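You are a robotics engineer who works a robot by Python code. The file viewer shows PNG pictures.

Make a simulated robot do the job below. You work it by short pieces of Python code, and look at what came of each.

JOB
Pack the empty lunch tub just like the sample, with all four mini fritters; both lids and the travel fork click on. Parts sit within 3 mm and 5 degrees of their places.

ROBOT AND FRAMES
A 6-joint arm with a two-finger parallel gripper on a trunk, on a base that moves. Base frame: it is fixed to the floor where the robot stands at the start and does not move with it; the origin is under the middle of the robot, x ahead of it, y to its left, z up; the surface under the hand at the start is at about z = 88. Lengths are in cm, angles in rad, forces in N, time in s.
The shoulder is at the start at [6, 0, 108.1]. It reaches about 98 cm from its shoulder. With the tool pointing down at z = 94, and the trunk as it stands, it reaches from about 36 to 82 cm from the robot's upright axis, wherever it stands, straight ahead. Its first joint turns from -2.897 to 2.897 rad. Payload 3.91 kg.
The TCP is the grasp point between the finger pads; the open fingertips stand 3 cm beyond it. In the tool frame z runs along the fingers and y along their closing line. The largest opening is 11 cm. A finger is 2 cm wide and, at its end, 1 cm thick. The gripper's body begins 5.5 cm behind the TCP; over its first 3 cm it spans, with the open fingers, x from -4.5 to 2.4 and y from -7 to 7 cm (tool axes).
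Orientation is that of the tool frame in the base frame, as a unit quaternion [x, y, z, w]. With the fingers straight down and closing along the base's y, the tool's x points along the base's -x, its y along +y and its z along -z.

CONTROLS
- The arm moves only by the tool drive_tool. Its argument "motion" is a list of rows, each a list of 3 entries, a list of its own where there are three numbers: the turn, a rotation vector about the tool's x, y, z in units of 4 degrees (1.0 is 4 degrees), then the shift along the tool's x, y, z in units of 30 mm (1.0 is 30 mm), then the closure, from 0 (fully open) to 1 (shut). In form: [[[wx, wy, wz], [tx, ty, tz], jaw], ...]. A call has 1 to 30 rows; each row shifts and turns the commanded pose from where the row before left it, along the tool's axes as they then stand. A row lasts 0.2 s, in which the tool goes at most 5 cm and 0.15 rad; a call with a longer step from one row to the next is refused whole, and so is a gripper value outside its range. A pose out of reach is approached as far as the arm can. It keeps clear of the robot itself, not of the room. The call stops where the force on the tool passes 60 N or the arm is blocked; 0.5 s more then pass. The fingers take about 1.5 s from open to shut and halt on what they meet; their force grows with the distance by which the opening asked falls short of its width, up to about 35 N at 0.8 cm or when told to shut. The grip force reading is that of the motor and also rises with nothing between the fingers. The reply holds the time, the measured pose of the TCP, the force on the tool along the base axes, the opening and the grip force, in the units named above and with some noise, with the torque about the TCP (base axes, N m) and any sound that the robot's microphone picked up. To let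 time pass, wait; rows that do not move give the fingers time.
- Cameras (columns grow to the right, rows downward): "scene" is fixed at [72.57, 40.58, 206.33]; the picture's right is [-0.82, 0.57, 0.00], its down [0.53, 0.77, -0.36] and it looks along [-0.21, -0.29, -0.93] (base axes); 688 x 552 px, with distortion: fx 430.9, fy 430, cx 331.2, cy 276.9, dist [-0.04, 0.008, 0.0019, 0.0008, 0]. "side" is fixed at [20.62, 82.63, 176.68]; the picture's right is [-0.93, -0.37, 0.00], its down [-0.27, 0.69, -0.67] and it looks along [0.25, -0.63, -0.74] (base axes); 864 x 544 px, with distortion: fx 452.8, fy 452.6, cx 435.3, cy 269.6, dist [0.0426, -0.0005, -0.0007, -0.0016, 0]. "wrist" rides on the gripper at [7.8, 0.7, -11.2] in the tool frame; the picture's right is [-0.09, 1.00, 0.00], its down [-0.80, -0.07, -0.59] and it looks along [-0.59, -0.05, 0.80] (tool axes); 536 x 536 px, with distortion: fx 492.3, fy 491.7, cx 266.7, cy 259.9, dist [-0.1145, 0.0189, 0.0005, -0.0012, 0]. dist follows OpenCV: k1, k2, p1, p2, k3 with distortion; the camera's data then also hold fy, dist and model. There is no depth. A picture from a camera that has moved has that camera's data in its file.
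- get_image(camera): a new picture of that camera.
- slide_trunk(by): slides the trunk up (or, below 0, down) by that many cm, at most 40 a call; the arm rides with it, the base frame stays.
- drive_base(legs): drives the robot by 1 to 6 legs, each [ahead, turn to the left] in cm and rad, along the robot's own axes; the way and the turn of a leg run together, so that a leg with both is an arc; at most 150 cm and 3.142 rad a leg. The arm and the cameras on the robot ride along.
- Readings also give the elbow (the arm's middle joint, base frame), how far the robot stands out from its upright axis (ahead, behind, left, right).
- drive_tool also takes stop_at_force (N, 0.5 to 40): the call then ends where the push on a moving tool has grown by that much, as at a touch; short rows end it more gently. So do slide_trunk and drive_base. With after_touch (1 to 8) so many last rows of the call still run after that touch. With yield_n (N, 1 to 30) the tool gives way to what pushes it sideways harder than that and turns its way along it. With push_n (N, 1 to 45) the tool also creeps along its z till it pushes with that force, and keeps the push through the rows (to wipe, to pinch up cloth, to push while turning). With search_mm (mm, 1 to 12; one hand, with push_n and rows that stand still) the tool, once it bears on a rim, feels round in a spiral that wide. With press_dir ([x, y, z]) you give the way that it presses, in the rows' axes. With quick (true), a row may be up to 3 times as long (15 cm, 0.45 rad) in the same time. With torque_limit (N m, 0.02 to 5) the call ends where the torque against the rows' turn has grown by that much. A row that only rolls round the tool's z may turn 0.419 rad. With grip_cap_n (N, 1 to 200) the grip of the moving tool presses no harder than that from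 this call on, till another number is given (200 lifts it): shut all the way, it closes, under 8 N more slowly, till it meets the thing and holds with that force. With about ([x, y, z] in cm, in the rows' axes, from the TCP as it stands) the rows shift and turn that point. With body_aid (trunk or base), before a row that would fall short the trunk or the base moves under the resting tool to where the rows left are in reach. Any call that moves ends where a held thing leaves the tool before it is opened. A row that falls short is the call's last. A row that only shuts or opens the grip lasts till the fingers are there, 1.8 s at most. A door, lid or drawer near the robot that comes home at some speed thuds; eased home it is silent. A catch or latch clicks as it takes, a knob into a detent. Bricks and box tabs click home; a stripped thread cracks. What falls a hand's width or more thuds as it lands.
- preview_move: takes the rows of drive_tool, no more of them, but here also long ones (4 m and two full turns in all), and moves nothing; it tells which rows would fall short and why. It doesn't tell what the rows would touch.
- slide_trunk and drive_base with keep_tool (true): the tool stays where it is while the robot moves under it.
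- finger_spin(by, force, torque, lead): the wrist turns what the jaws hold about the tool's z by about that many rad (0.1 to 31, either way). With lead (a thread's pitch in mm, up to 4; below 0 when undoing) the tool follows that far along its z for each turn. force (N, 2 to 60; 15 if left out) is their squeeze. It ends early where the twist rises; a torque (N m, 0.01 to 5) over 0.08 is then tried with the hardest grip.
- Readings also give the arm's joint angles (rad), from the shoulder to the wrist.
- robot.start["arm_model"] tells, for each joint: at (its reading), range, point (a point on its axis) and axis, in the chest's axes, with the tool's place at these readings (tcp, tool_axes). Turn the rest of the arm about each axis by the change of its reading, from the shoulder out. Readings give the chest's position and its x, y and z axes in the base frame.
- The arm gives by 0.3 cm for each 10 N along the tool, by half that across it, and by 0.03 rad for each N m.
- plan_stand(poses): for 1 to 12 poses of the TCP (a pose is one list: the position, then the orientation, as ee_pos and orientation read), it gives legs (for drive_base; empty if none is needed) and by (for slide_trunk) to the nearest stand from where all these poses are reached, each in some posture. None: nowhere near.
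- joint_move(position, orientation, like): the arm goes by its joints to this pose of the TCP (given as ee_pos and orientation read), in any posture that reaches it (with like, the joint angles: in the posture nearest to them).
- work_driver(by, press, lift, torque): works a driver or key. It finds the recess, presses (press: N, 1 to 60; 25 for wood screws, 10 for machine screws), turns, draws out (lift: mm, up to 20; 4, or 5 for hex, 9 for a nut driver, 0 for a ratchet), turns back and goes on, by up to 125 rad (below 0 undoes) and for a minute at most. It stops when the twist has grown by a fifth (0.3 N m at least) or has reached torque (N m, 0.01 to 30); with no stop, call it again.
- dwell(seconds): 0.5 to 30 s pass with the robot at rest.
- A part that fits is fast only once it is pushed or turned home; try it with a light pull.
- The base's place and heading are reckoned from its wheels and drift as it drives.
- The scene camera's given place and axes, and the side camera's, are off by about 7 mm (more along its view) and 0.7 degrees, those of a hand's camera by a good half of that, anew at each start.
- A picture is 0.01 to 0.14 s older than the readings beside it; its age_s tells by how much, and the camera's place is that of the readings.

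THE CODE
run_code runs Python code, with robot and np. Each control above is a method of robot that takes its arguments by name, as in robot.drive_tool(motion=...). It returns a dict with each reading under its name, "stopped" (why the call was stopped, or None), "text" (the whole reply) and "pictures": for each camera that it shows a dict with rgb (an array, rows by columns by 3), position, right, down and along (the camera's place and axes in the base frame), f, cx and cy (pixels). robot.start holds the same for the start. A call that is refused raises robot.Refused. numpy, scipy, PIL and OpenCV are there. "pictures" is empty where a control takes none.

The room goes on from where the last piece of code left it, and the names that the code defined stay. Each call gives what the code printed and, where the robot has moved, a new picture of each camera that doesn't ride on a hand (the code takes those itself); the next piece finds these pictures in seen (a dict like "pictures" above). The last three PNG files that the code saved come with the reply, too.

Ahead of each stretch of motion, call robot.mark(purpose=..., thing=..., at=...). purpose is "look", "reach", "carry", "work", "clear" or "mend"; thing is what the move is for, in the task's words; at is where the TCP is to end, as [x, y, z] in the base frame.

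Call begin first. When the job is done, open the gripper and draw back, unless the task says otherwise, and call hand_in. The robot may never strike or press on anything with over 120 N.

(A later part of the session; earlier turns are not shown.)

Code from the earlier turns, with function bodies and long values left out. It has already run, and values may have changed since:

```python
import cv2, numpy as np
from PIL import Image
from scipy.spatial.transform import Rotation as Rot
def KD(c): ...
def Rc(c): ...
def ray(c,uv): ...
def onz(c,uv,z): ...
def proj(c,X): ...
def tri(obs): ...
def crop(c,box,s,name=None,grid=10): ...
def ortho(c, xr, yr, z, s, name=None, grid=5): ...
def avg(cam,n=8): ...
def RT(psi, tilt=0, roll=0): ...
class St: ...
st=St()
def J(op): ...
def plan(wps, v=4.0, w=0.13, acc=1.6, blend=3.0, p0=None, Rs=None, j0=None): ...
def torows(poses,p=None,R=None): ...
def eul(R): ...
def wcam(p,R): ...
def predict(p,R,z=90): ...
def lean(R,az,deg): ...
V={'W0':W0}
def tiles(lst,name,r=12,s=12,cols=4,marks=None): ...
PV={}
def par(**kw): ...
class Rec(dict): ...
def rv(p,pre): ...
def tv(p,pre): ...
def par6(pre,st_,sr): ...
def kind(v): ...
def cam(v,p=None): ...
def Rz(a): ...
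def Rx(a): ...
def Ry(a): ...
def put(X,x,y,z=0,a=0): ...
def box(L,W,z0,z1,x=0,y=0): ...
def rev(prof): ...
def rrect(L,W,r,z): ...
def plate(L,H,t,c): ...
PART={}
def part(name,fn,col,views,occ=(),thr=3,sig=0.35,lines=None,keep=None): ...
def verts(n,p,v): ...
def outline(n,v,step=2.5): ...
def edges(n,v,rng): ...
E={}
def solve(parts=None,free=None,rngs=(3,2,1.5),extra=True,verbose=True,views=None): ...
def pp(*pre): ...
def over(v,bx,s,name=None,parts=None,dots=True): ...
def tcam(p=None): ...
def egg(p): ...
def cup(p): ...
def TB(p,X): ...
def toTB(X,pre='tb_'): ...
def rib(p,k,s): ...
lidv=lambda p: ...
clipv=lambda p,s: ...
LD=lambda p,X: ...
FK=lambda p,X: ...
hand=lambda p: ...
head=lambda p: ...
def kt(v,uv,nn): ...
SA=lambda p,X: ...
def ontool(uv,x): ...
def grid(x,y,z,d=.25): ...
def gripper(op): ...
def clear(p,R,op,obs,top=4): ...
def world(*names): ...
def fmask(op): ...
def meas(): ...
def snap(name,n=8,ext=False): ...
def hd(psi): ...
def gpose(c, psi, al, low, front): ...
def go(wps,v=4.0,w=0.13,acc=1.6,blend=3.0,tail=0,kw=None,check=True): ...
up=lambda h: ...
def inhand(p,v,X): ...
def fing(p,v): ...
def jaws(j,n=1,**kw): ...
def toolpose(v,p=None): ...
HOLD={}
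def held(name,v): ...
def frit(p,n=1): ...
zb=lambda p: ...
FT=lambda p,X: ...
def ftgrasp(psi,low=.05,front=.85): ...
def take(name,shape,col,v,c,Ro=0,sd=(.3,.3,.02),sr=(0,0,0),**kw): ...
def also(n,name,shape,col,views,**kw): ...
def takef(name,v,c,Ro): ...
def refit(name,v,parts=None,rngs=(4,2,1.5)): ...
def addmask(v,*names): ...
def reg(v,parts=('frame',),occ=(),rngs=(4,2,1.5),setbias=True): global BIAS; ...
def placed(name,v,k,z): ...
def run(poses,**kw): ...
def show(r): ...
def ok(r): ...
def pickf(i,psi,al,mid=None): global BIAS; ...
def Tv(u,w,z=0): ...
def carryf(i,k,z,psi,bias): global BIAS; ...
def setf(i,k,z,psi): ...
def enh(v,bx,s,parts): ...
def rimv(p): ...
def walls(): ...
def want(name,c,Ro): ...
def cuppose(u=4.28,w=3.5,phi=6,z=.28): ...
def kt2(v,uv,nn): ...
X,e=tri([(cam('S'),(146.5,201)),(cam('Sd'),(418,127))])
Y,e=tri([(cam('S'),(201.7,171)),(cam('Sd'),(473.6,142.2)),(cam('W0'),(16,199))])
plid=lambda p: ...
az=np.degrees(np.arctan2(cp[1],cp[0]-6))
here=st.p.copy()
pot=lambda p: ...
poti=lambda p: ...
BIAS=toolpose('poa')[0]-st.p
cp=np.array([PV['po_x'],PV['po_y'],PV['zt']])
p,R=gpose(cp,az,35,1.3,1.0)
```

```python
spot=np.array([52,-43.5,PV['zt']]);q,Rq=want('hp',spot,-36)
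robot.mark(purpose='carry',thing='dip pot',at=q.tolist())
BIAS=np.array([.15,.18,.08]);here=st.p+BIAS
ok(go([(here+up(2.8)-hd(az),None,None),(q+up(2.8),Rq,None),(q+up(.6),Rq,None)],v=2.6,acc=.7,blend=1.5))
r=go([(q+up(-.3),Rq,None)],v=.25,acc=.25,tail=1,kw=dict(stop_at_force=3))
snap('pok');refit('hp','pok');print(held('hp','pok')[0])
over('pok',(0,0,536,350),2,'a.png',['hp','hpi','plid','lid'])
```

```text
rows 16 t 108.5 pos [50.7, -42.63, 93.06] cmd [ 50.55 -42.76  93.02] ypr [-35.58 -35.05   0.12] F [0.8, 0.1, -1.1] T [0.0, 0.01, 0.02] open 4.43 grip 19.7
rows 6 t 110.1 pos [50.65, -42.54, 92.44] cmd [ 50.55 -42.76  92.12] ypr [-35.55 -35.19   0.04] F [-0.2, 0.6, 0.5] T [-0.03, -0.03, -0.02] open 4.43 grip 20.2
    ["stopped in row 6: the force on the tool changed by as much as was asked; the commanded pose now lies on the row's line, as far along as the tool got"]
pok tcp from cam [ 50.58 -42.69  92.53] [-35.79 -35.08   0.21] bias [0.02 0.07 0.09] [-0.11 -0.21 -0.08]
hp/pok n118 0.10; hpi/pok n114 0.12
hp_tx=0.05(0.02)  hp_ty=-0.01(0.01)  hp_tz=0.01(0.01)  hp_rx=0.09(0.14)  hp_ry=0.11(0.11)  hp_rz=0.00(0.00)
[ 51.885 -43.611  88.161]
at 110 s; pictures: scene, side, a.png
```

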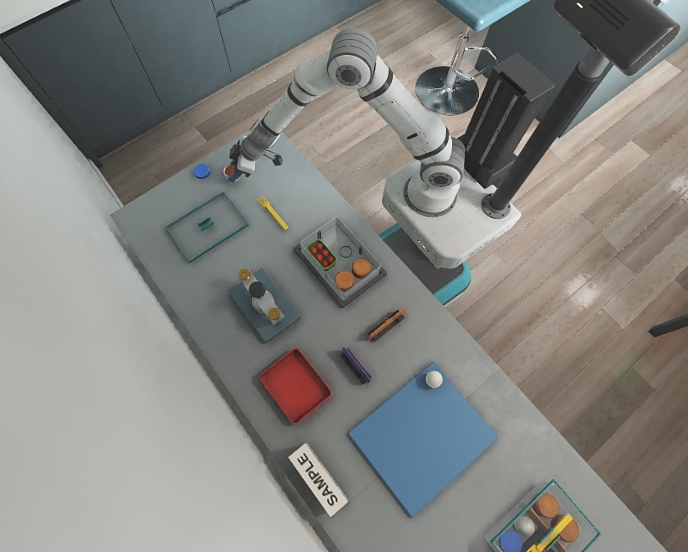

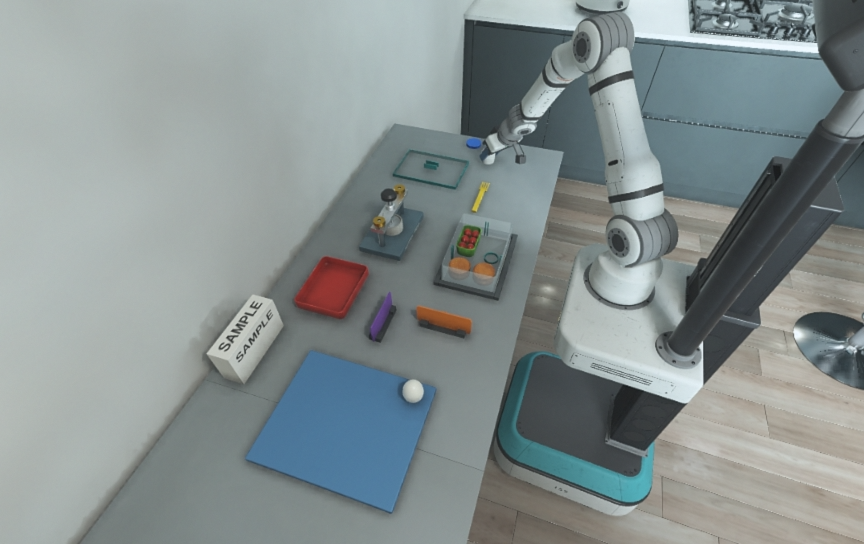

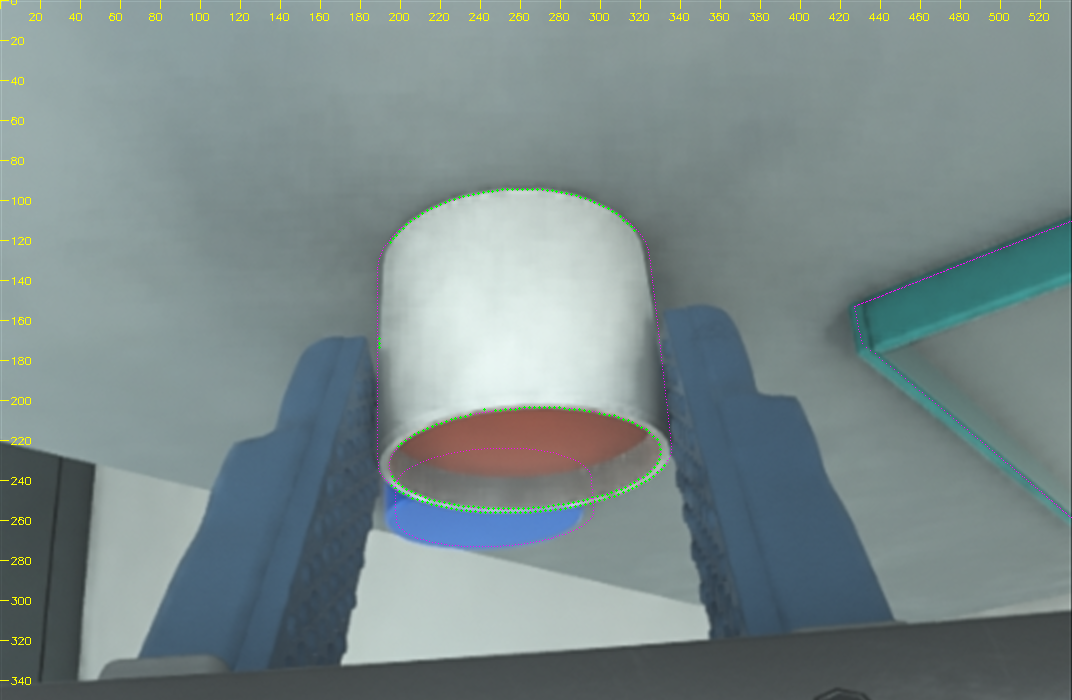

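```python
robot.mark(purpose='clear',thing='dip pot',at=(st.p+up(4)).tolist())
jaws(J(6.6));snap('pol')
c=held('hp','pol')[0];par(pq_x=(c[0],.5),pq_y=(c[1],.5))
part('pq',lambda p:put(pot(p),p['pq_x'],p['pq_y'],p['zt']),(1,.8,.6),['pol']);part('pqi',lambda p:put(poti(p),p['pq_x'],p['pq_y'],p['zt']),(-.6,-1,-1),['pol'])
solve(['pq','pqi'],free=['pq_'],extra=False);pp('pq_')
BIAS=np.array([.1,.1,.08]);here=st.p+BIAS
psi=-20;R=RT(psi);p=np.array([PV['pk_x'],PV['pk_y'],PV['zt']+3.1])+.33*hd(psi)
robot.mark(purpose='reach',thing='dip pot lid',at=p.tolist())
wp=[(here+up(4.2),RT(-34,28),None),(p+up(5)-2*hd(-40),R,None),(p+up(1.8),R,None)]
print(min(clear(a+BIAS,b,6.6,world('pq'))[0][1] for a,b,c in plan([(a-BIAS,b,c) for a,b,c in wp],v=.5,w=.016,blend=2)))
ok(go(wp,blend=2,v=3.5))
snap('pka');PART['plid']['views'].append('pka')
par(pl_c=(.1,.05))
plid=lambda p:rev([(p['pl_R'],0),(p['pl_R'],p['pl_h']-p['pl_c']),(p['pl_R']-p['pl_c'],p['pl_h'])])
solve(['plid'],free=['pk_','pka.'],extra=False,rngs=(9,5,3),views=['pka']);solve(['plid'],free=['pk_','pka.','pl_'],extra=False,rngs=(3,2,1.5));pp('pk_','pl_','pka.')
over('pka',(0,0,536,350),2.4,'a.png',['plid','pq','lid'])
```

```text
t 110.8 pos [50.67, -42.54, 92.42] cmd [ 50.55 -42.76  92.44] ypr [-35.55 -35.19   0.04] F [0.2, -0.1, 0.3] T [0.04, -0.01, -0.01] open 6.63 grip 0.1
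    ['mean force: [0.14, 0.26, 0.53]']
pol tcp from cam [ 50.58 -42.69  92.5 ] [-35.78 -35.06   0.21] bias [0.03 0.07 0.06] [-0.1  -0.19 -0.07]
pq/pol n160 0.35; pqi/pol n121 0.13
pq_x=51.92(0.01)  pq_y=-43.65(0.01)
0.98
rows 9 t 113.5 pos [59.58, -50.94, 93.18] cmd [ 59.56 -51.01  92.95] ypr [-20.04   0.07  -0.25] F [-0.5, -0.4, -0.6] T [-0.02, -0.04, -0.01] open 6.63 grip 0.1
pka tcp from cam [ 59.72 -50.9   92.94] [-20.04   0.07  -0.16] bias [ 0.16  0.11 -0.01] [-0.12  0.12 -0.04]
plid/pka n194 0.39
plid/S n33 0.24; plid/Sd n28 0.07; plid/W0 n27 0.18; plid/pka n191 0.21
pk_x=59.34(0.02)  pk_y=-50.83(0.03)
pl_R=2.56(0.02)  pl_h=1.02(0.07)  pl_c=0.09(0.05)
pka.tx=-0.04(0.02)  pka.ty=0.11(0.03)  pka.tz=-0.01(0.04)  pka.rx=0.02(0.08)  pka.ry=0.01(0.08)  pka.rz=-0.00(0.08)
at 113 s; pictures: scene, side, a.png
```

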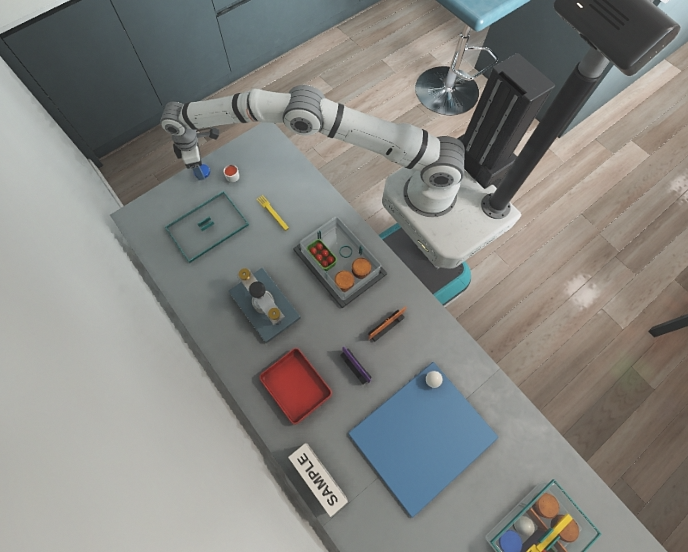

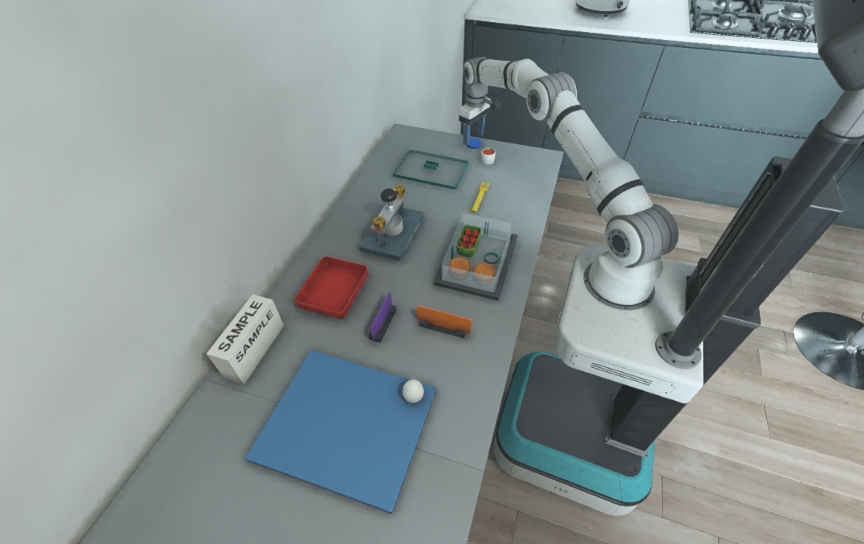

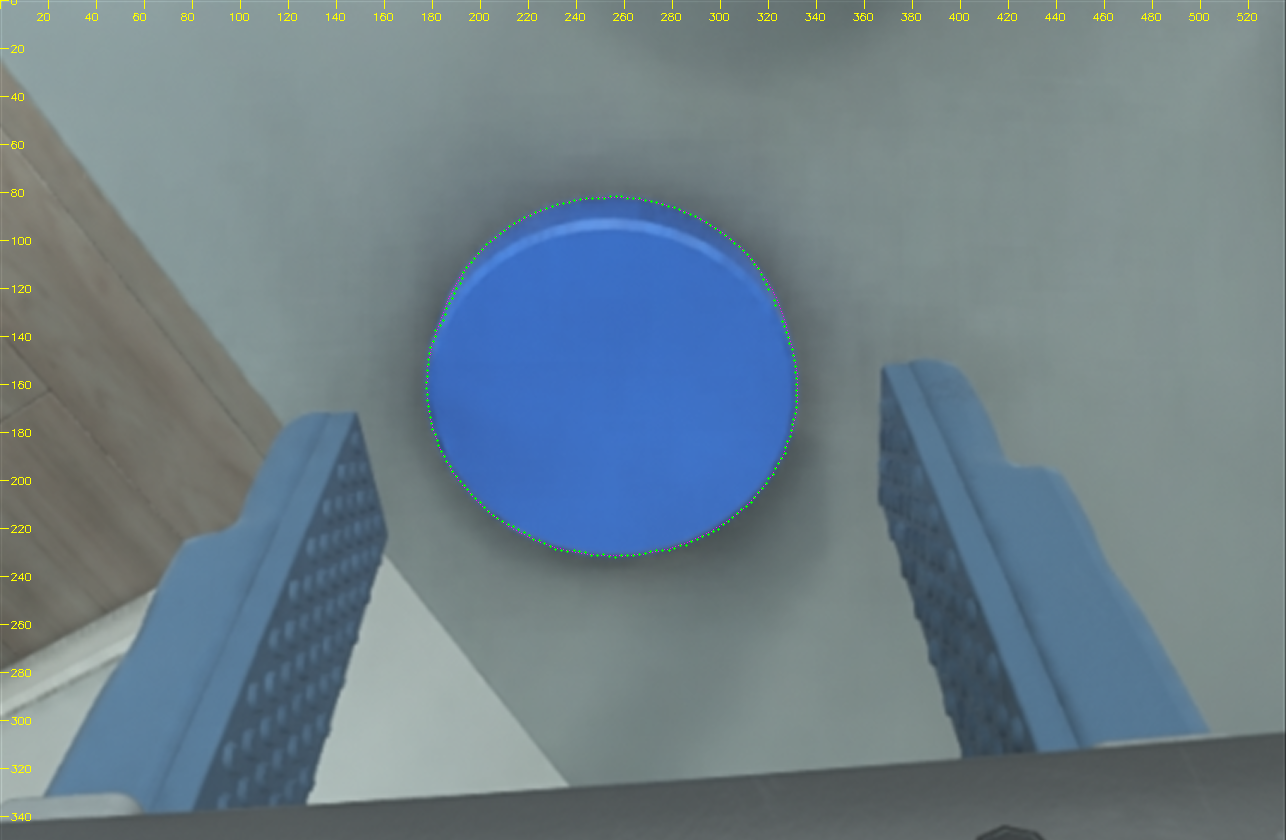

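```python
BIAS=toolpose('pka')[0]-st.p;BIAS[2]=.05
ck=np.array([PV['pk_x'],PV['pk_y'],PV['zt']]);p=ck+up(3.1)+.33*hd(psi)
ok(go([(p,R,None)],v=.7,acc=.35));jaws(1.,grip_cap_n=200);snap('pkc')
LC=(-1,-.5,.8)
take('hl',plid,LC,'pkc',ck,psi,sd=(.3,.3,.08),sr=(.2,.5,0));refit('hl','pkc',rngs=(8,4,2));print(HOLD['hl'](PV))
over('pkc',(100,50,420,320),3.5,'a.png',['hl'])
```

```text
rows 5 t 114.7 pos [59.58, -51.05, 91.27] cmd [ 59.53 -51.16  91.18] ypr [-20.04   0.07  -0.25] F [0.4, -0.7, -0.1] T [0.04, 0.0, 0.02] open 6.63 grip 0.1
t 116.1 pos [59.56, -51.01, 91.23] cmd [ 59.53 -51.16  91.18] ypr [-20.04   0.07  -0.25] F [0.3, 0.7, 0.5] T [-0.01, -0.01, 0.01] open 5.04 grip 35.0
    ['mean force: [-0.22, -0.11, 0.36]']
pkc tcp from cam [ 59.7  -51.09  91.15] [-19.98  -0.04  -0.11] bias [ 0.18  0.07 -0.04] [-0.12 -0.    0.02]
hl/pkc n158 0.16
hl_tx=0.12(0.01)  hl_ty=-0.11(0.01)  hl_tz=-0.04(0.03)  hl_rx=0.01(0.19)  hl_ry=-0.03(0.42)  hl_rz=0.00(0.00)
(array([0.31 , 0.018, 3.05 ]), array([[-1.   , -0.   , -0.   ],
       [-0.   ,  1.   , -0.002],
       [ 0.   , -0.002, -1.   ]]))
at 116 s; pictures: scene, side, a.png
```

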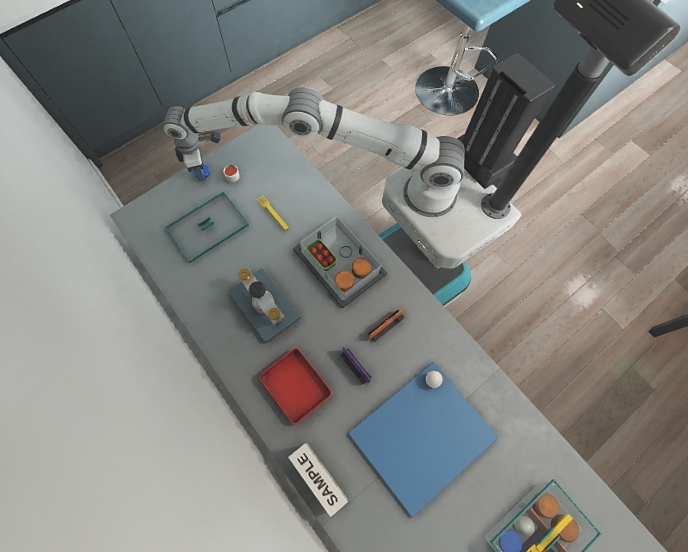

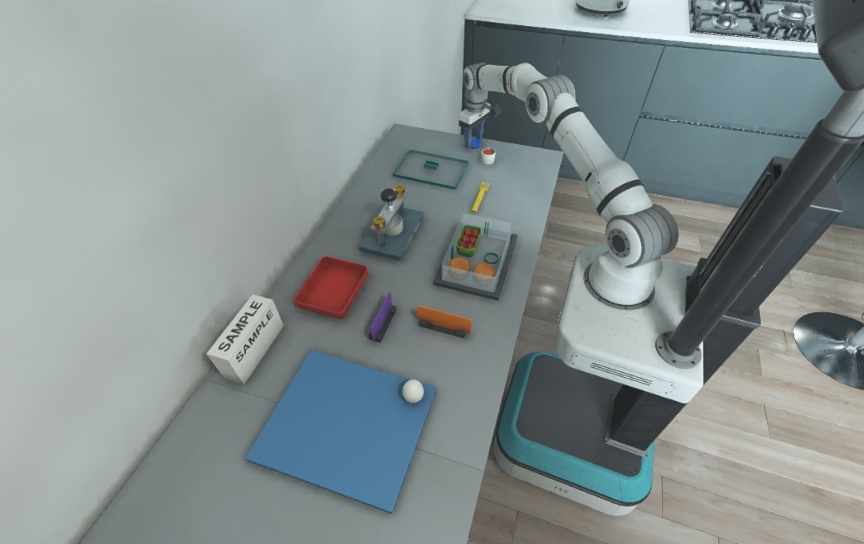

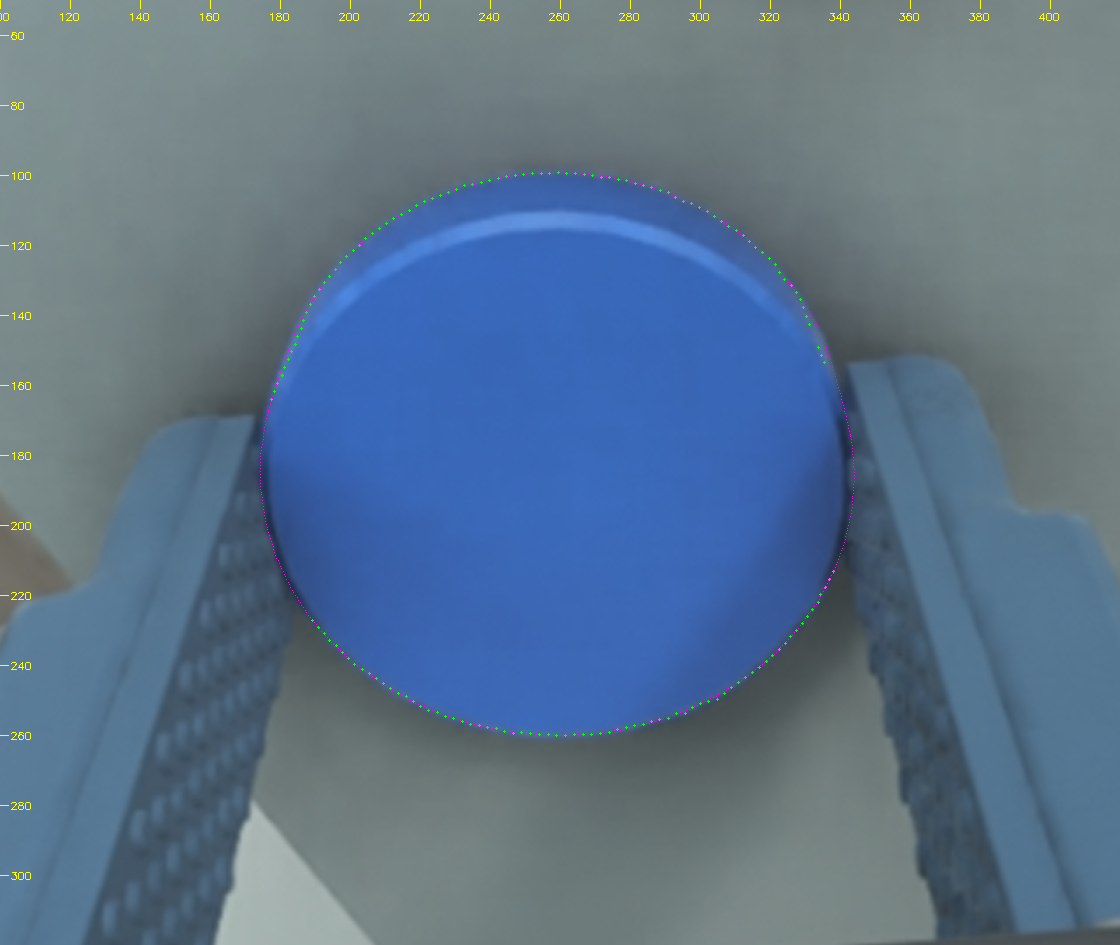

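```python
par(po_b=(2.15,.15))
pot=lambda p:rev([(p['po_b']-p['po_c'],0),(p['po_b'],p['po_c']),(p['po_R'],p['po_h']-.1),(p['po_R']-.03,p['po_h']-.03),(p['po_R']-.1,p['po_h'])])
solve(['pot','poti','pq','pqi'],free=['po_','poa.','pq_','pol.'],extra=False,rngs=(3,2,1.5));pp('po_','pq_')
cq=np.array([PV['pq_x'],PV['pq_y'],PV['zt']+PV['po_h']]);q,Rq=want('hl',cq,-15)
robot.mark(purpose='carry',thing='dip pot lid',at=q.tolist())
BIAS=np.array([.12,.1,.02]);here=st.p+BIAS
ok(go([(here+up(5.4)-1.5*hd(-44),None,None),(q+up(2.3),Rq,None),(q+up(1.6),Rq,None)],v=2.5,acc=.9,blend=[2,.6]))
snap('pkj');refit('hl','pkj')
def regpot(v):
    addmask(v,'hl');reg(v,('pq','pqi'),rngs=(6,3,2,1.5));c=held('hl',v)[0]-cq;print('lid - pot',c,'tilt',held('hl',v)[1][:,2]);V[v]['mask']=fmask(V[v]['read']['opening'])
    PART['pq']['occ'].append(('hl',v));PART['pqi']['occ'].append(('hl',v))
    over(v,(120,20,400,280),4,'a.png',['hl','pq','pqi'])
regpot('pkj')
```

```text
pot/S n33 0.30; pot/Sd n17 0.12; pot/W0 n24 0.23; pot/poa n173 0.10; poti/poa n108 0.09; pq/pol n203 0.13; pqi/pol n122 0.14
po_R=2.28(0.01)  po_r=2.10(0.03)  po_h=3.57(0.02)  po_x=79.26(0.04)  po_y=-49.09(0.03)  po_i=2.06(0.01)  po_c=0.08(0.03)  po_b=2.14(0.01)
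pq_x=51.83(0.06)  pq_y=-43.57(0.06)
rows 9 t 118.4 pos [52.26, -43.4, 96.45] cmd [ 52.01 -43.76  96.34] ypr [-15.29  -0.17  -0.44] F [-0.1, 0.0, 0.5] T [0.02, -0.03, 0.0] open 5.04 grip 34.7
pkj tcp from cam [ 52.14 -43.52  96.31] [-15.27  -0.25  -0.33] bias [ 0.13  0.25 -0.03] [-0.26 -0.18 -0.29]
hl/pkj n159 0.10
hl_tx=0.12(0.01)  hl_ty=-0.11(0.01)  hl_tz=-0.03(0.03)  hl_rx=0.00(0.19)  hl_ry=0.11(0.40)  hl_rz=0.00(0.00)
pq/pkj n59 0.08
pkj.tx=-0.16(0.02)  pkj.ty=-0.04(0.01)  pkj.tz=-0.03(0.05)  pkj.rx=-0.01(0.08)  pkj.ry=0.05(0.08)  pkj.rz=0.00(0.08)
bias [-0.03  0.21 -0.06] [-0.27 -0.12 -0.29]
lid - pot [-0.139  0.097  1.526] tilt [0.    0.004 1.   ]
at 118 s; pictures: scene, side, a.png
```

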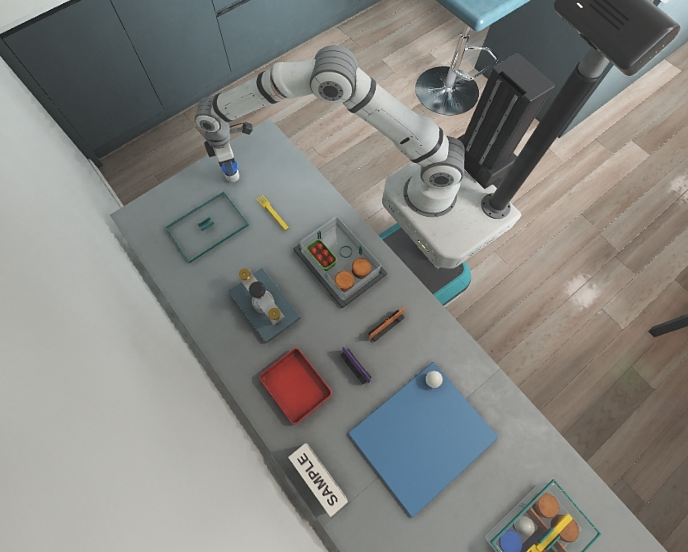

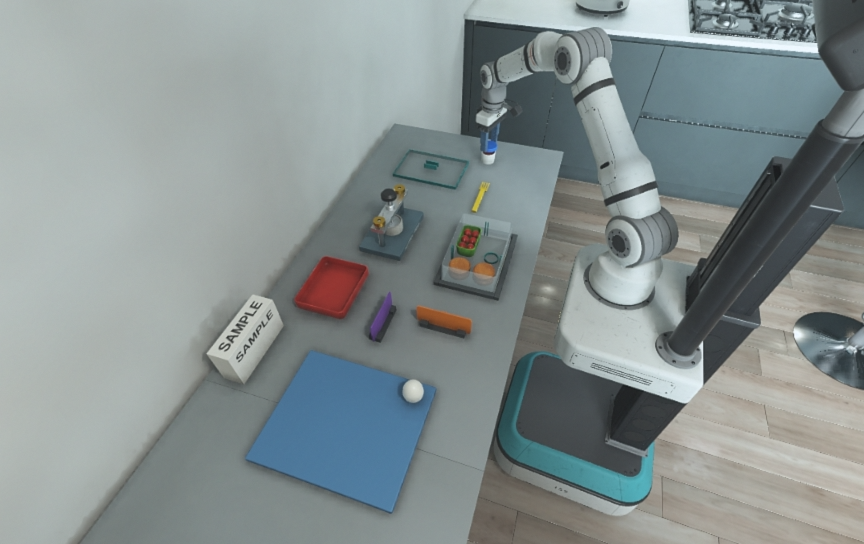

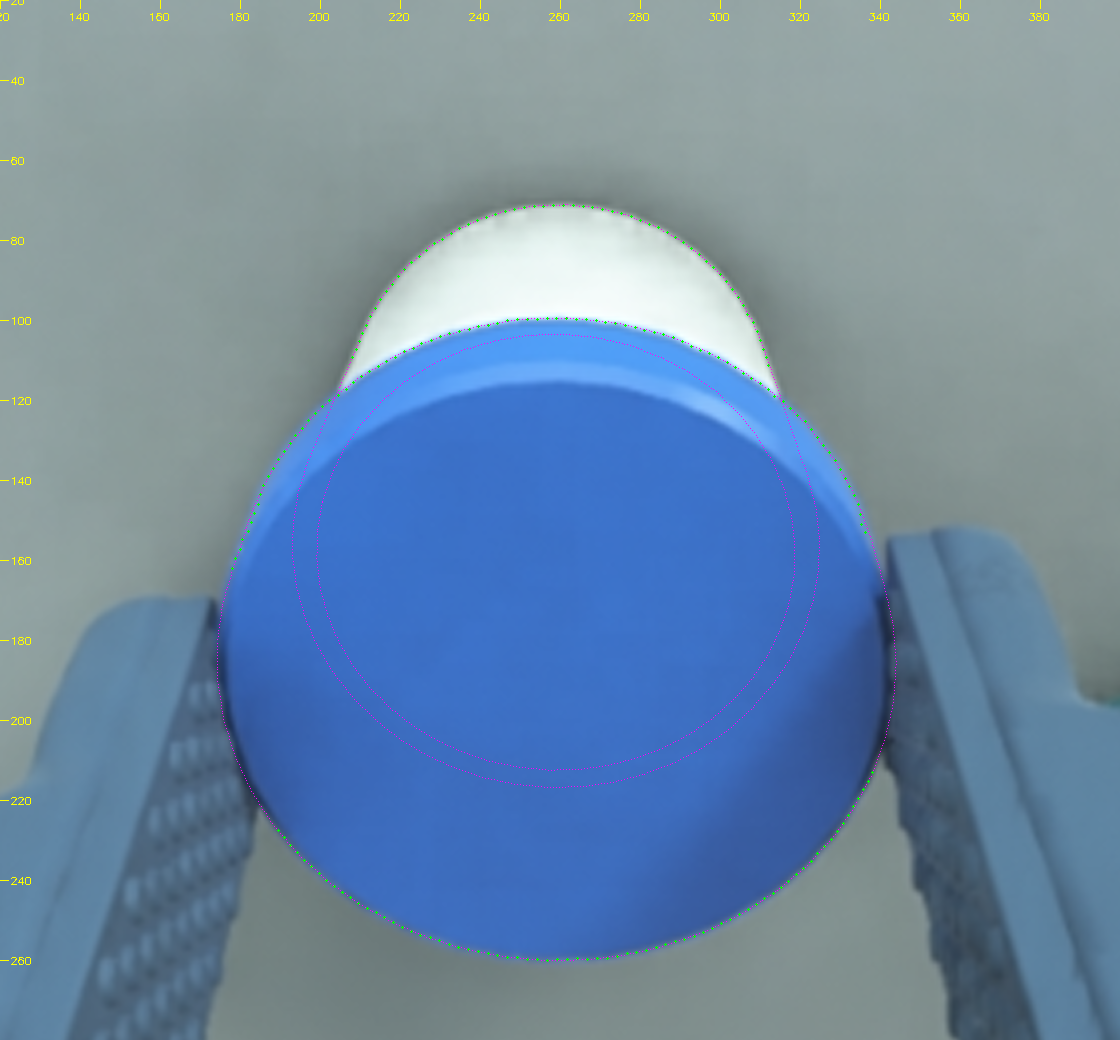

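```python
q,Rq=want('hl',cq,-15);Rq=Rot.from_rotvec(np.radians([.2,.05,0])).as_matrix()@Rq
BIAS=BIAS+[.02,0,0]
ok(go([(q+up(.25),Rq,None)],v=.6,acc=.35));snap('pkk');regpot('pkk')
```

```text
rows 4 t 119.5 pos [52.28, -43.61, 95.26] cmd [ 52.13 -43.87  95.06] ypr [-15.29  -0.27  -0.31] F [-0.3, -0.6, -0.2] T [-0.01, -0.03, 0.01] open 5.04 grip 34.4
pkk tcp from cam [ 52.23 -43.77  94.99] [-15.43  -0.18  -0.3 ] bias [ 0.1   0.1  -0.07] [-0.38 -0.03 -0.44]
pq/pkk n52 0.07
pkk.tx=-0.16(0.02)  pkk.ty=0.08(0.01)  pkk.tz=-0.04(0.05)  pkk.rx=0.02(0.08)  pkk.ry=0.05(0.08)  pkk.rz=-0.00(0.08)
bias [-0.06  0.17 -0.11] [-0.36  0.02 -0.44]
lid - pot [-0.057 -0.045  0.192] tilt [0.001 0.003 1.   ]
at 120 s; pictures: scene, side, a.png
```

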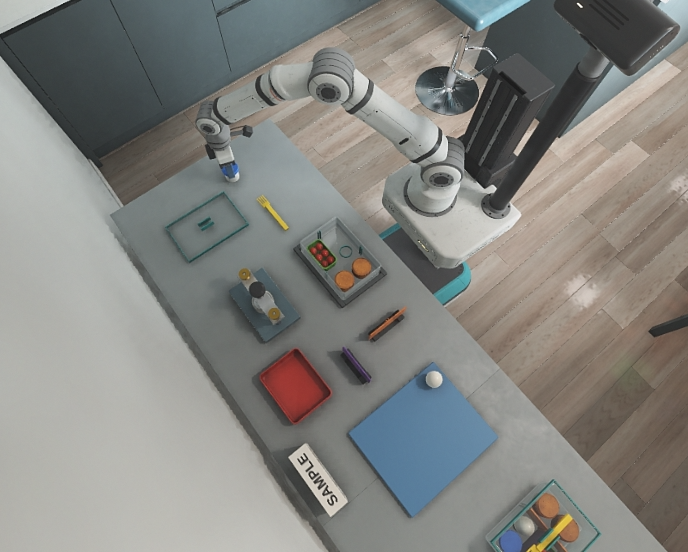

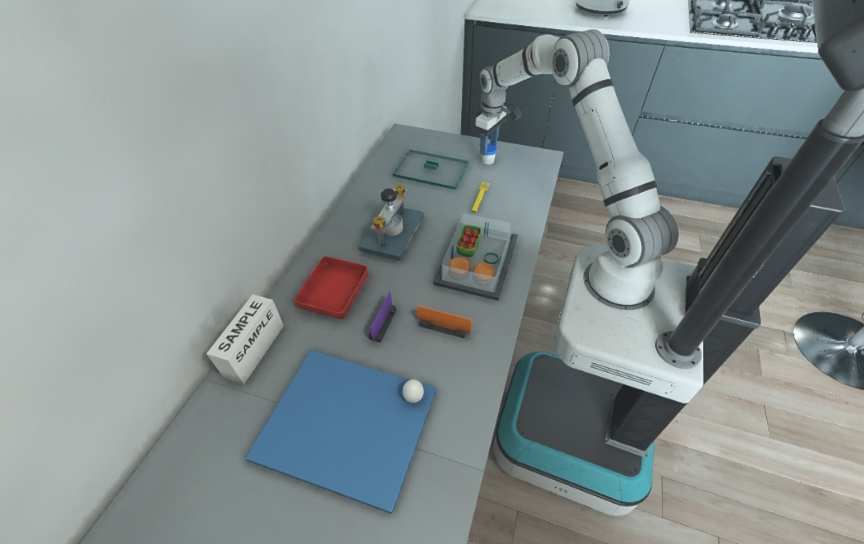

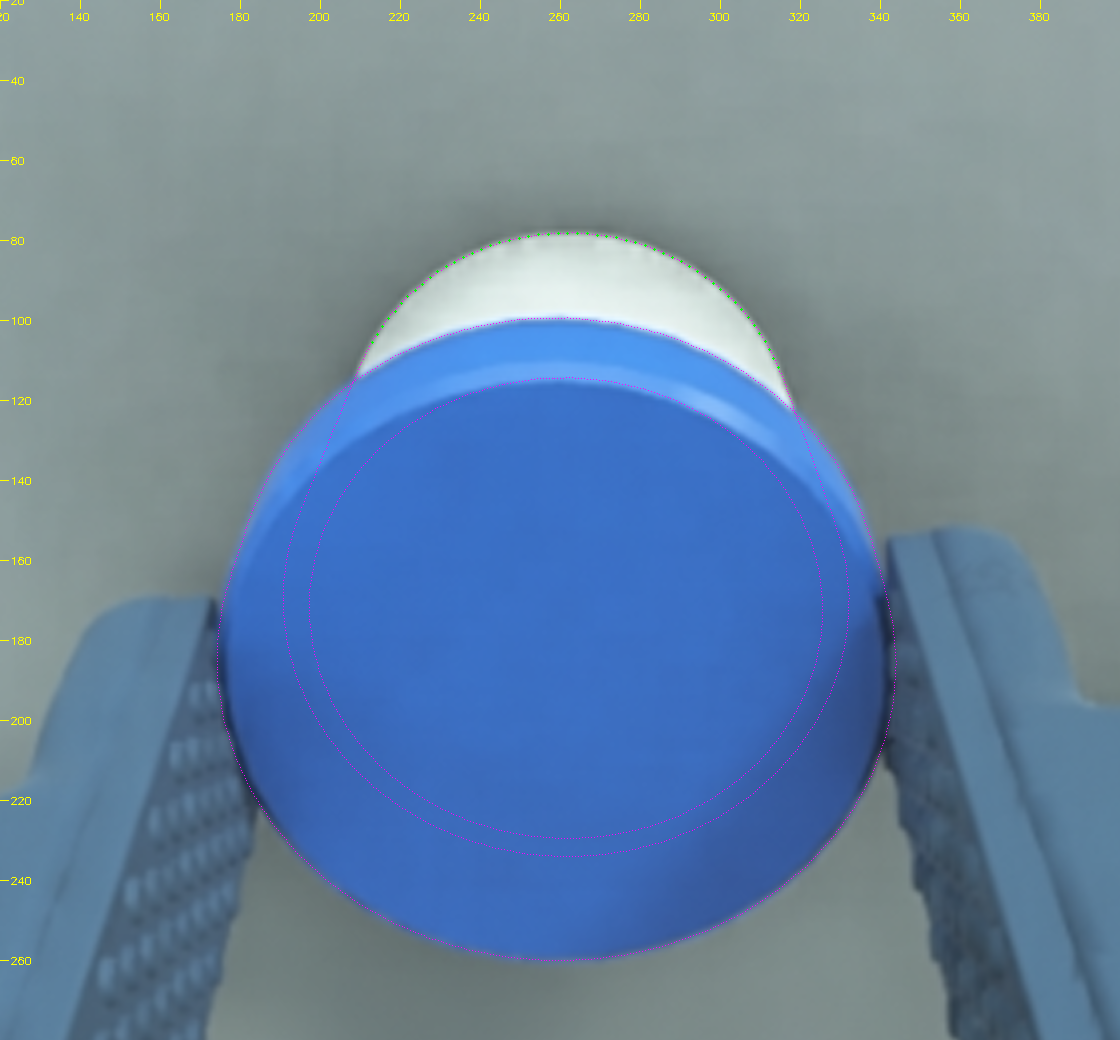

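```python
robot.mark(purpose='work',thing='dip pot lid',at=(q+up(-.75)).tolist())
BIAS=BIAS+[.025,0,0]
r=go([(q+up(.08),Rq,None),(q+up(-1.1),Rq,None)],v=.2,acc=.2,blend=.05,tail=1,kw=dict(stop_at_force=8))
snap('pkl');refit('hl','pkl');regpot('pkl')
```

```text
rows 9 t 121.8 pos [52.23, -43.46, 94.29] cmd [ 52.16 -43.83  93.77] ypr [-15.29  -0.17  -0.44] F [0.6, -0.5, 2.1] T [0.01, -0.04, -0.03] open 5.04 grip 34.9
    ["stopped in row 9: the force on the tool changed by as much as was asked; the commanded pose now lies on the row's line, as far along as the tool got"]
pkl tcp from cam [ 52.21 -43.64  94.14] [-15.31  -0.11  -0.26] bias [ 0.05  0.19 -0.15] [-0.33  0.02 -0.32]
hl/pkl n158 0.10
hl_tx=0.12(0.01)  hl_ty=-0.11(0.01)  hl_tz=-0.03(0.03)  hl_rx=-0.00(0.19)  hl_ry=0.10(0.41)  hl_rz=0.00(0.00)
pq/pkl n46 0.07
pkl.tx=-0.08(0.02)  pkl.ty=-0.04(0.01)  pkl.tz=-0.01(0.05)  pkl.rx=-0.01(0.08)  pkl.ry=0.02(0.08)  pkl.rz=0.00(0.08)
bias [-0.03  0.15 -0.16] [-0.34  0.04 -0.32]
lid - pot [-0.006 -0.026 -0.623] tilt [0.001 0.003 1.   ]
at 122 s; pictures: scene, side, a.png
```

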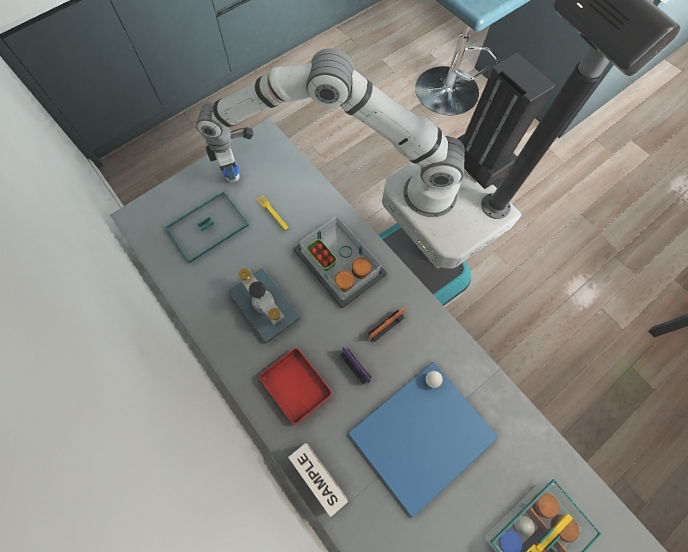

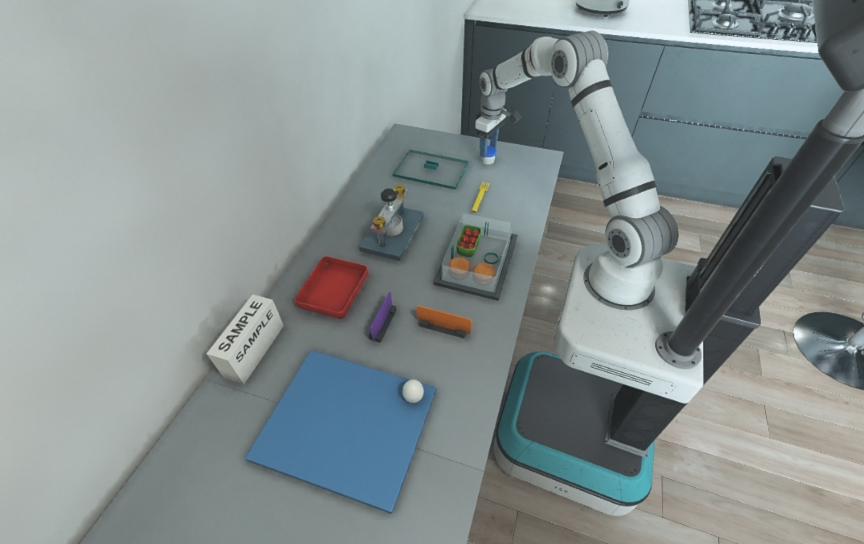

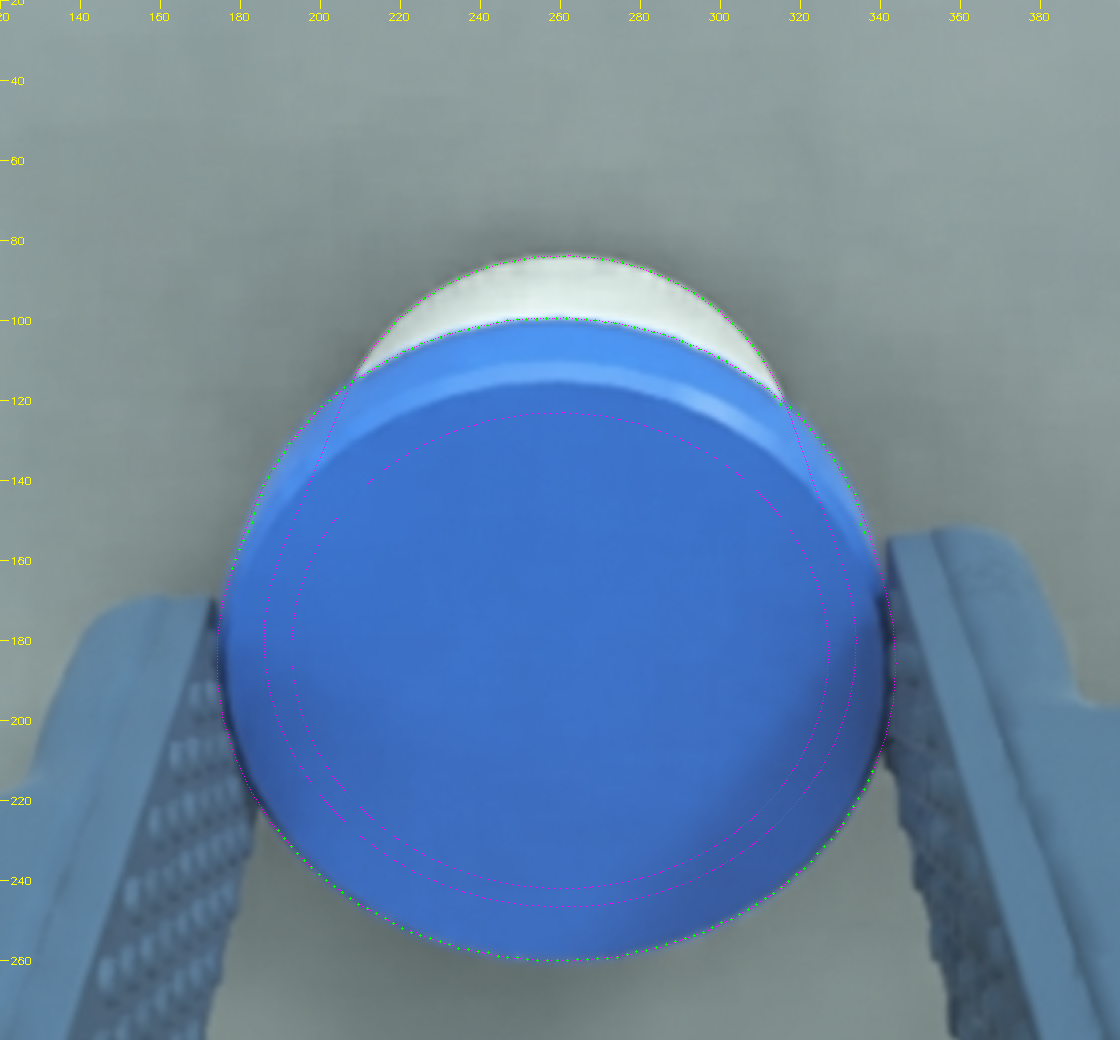

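```python
def rel(d,n=3,tail=0,jaw=None,**kw):
    j=st.jaw if jaw is None else jaw
    ps=[(st.p+np.array(d)*(k+1)/n,st.R,j) for k in range(n)];return run(ps+[ps[-1]]*tail,**kw)
r=rel([0,0,-.65],n=4,tail=3)
snap('pkm');refit('hl','pkm');regpot('pkm')
```

```text
t 123.3 pos [52.22, -43.66, 94.2] cmd [ 52.16 -43.83  93.64] ypr [-15.17  -0.26  -0.2 ] F [-0.3, 1.7, 11.3] T [0.11, 0.09, 0.02] open 5.04 grip 35.0
    ['mean force: [-0.82, 1.14, 10.63]', 'heard: snap']
pkm tcp from cam [ 52.33 -43.54  94.17] [-15.31  -0.35  -0.25] bias [0.17 0.29 0.53] [-0.39 -0.2  -0.32]
hl/pkm n159 0.10
hl_tx=0.12(0.01)  hl_ty=-0.11(0.01)  hl_tz=-0.03(0.03)  hl_rx=-0.00(0.19)  hl_ry=0.15(0.41)  hl_rz=0.00(0.00)
pq/pkm n43 0.11
pkm.tx=-0.25(0.02)  pkm.ty=-0.09(0.01)  pkm.tz=-0.06(0.05)  pkm.rx=-0.02(0.08)  pkm.ry=0.06(0.08)  pkm.rz=0.00(0.08)
bias [-0.07  0.21  0.48] [-0.41 -0.14 -0.32]
lid - pot [-0.035  0.02  -0.638] tilt [-0.001  0.004  1.   ]
at 123 s; pictures: scene, side, a.png
```

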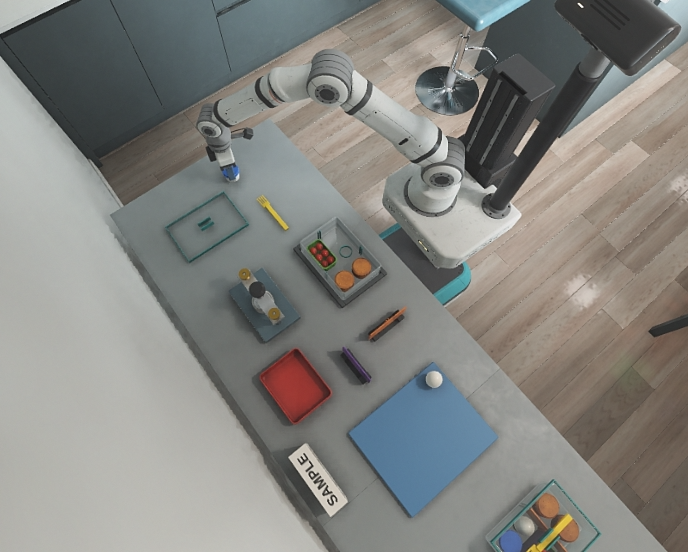

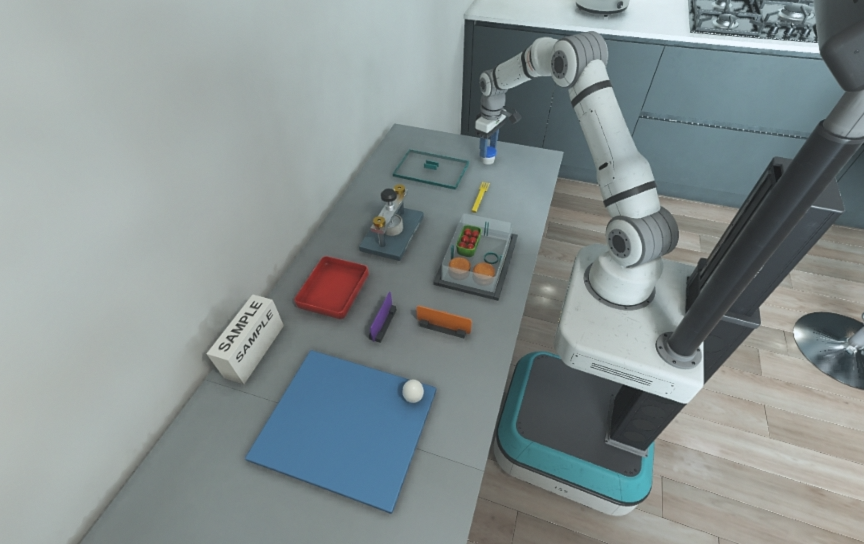

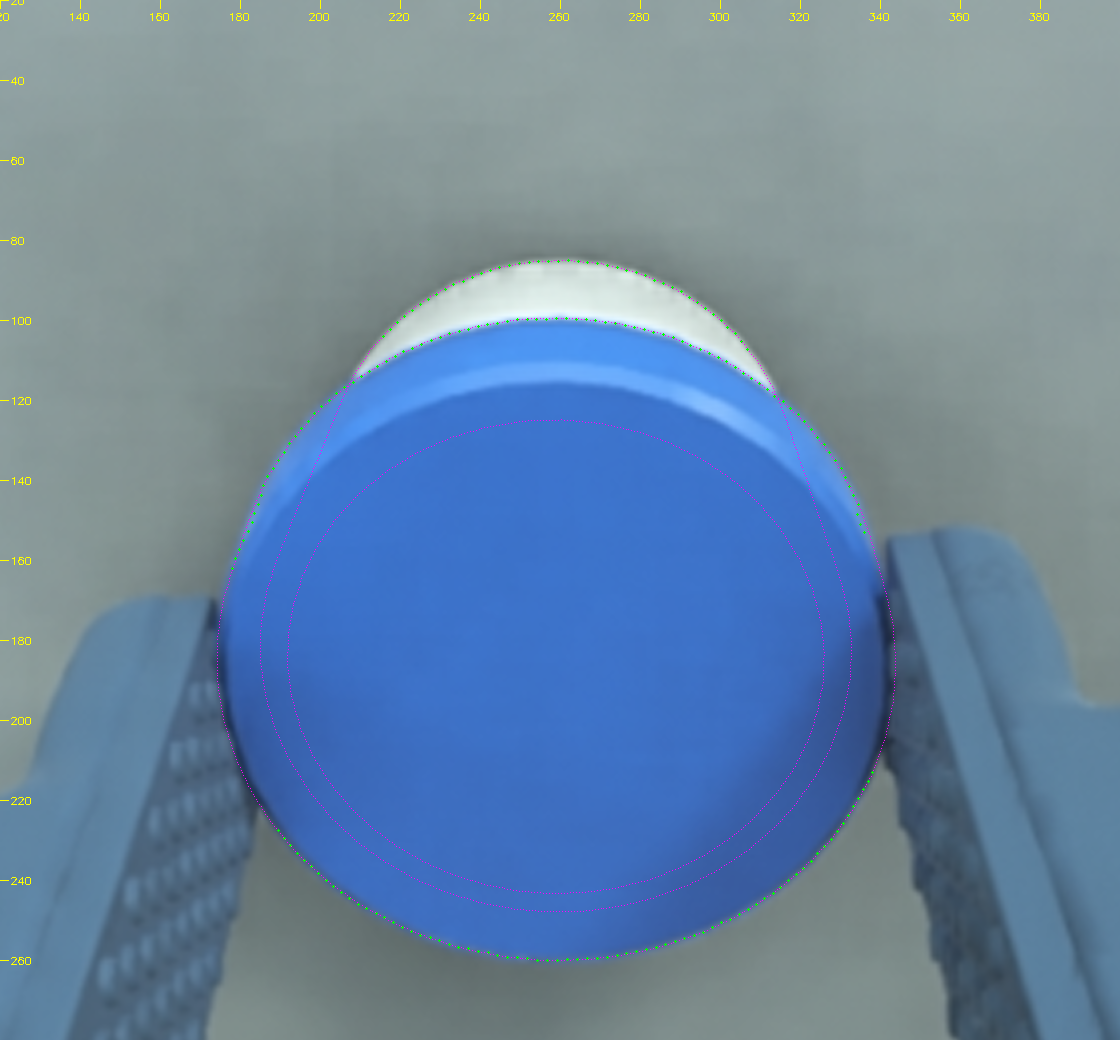

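```python
BIAS=np.array([-.03,.15,-.08])
r=rel([0,0,1.7],n=3)
snap('pkn',ext=True)
par(hq_z=(-2.9,0))
also('hq','hl',lambda p:pot(p)+[0,0,p['hq_z']],(1,.8,.6),[],occ=['hl'])
E['hq','pkn']=edges('hq','pkn',3)
Image.fromarray(np.hstack([over('pkn',(140,40,380,280),3,None,['hl','hq']),crop(V['pkn_d'],(458,120,518,180),12)])).save('a.png')
def potpose(u=6.68,w=-3.5,phi=4.5,z=.3,th=44):
    d=np.array([-np.sin(np.radians(th)),np.cos(np.radians(th)),0]);Rl=Rz(90+th)@Ry(phi)
    c=np.array([u,w,z])+2.15*d+Rl@[-2.15,0,2.9]
    return want('hl',TB(PV,c),Rz(PV['tb_a'])@Rl)
ob=dict(walls(),**world('qc'))
for th in(42,43,44,45):
  for phi in(4.5,6):
    q,Rq=potpose(th=th,phi=phi);print(th,phi,eul(Rq),clear(q,Rq,5.6,ob))
```

```text
t 124.5 pos [52.2, -43.69, 95.27] cmd [ 52.16 -43.83  95.34] ypr [-15.17  -0.29  -0.42] F [0.3, 0.1, -0.2] T [0.01, -0.02, 0.0] open 5.04 grip 34.6
pkn tcp from cam [ 52.27 -43.8   95.19] [-15.26  -0.23  -0.3 ] bias [ 0.11  0.04 -0.15] [-0.4  -0.08 -0.28]
42 4.5 [44.91  4.31 -0.11] [('end+1', -0.07), ('side-1', 0.09), ('rib2a', 0.2), ('rib2b', 0.54)]
42 6 [44.91  5.81 -0.11] [('end+1', 0.01), ('side-1', 0.21), ('rib2a', 0.22), ('rib2b', 0.54)]
43 4.5 [45.91  4.31 -0.11] [('end+1', -0.05), ('side-1', 0.03), ('rib2a', 0.21), ('rib2b', 0.55)]
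43 6 [45.91  5.81 -0.11] [('end+1', 0.06), ('side-1', 0.15), ('rib2a', 0.21), ('rib2b', 0.54)]
44 4.5 [46.91  4.31 -0.11] [('side-1', -0.02), ('end+1', 0.0), ('rib2a', 0.23), ('rib2b', 0.56)]
44 6 [46.91  5.81 -0.11] [('side-1', 0.1), ('end+1', 0.11), ('rib2a', 0.22), ('rib2b', 0.56)]
45 4.5 [47.91  4.31 -0.11] [('side-1', -0.07), ('end+1', 0.05), ('rib2a', 0.22), ('rib2b', 0.56)]
45 6 [47.91  5.81 -0.11] [('side-1', 0.05), ('end+1', 0.16), ('rib2a', 0.21), ('rib2b', 0.56)]
at 125 s; pictures: scene, side, a.png
```

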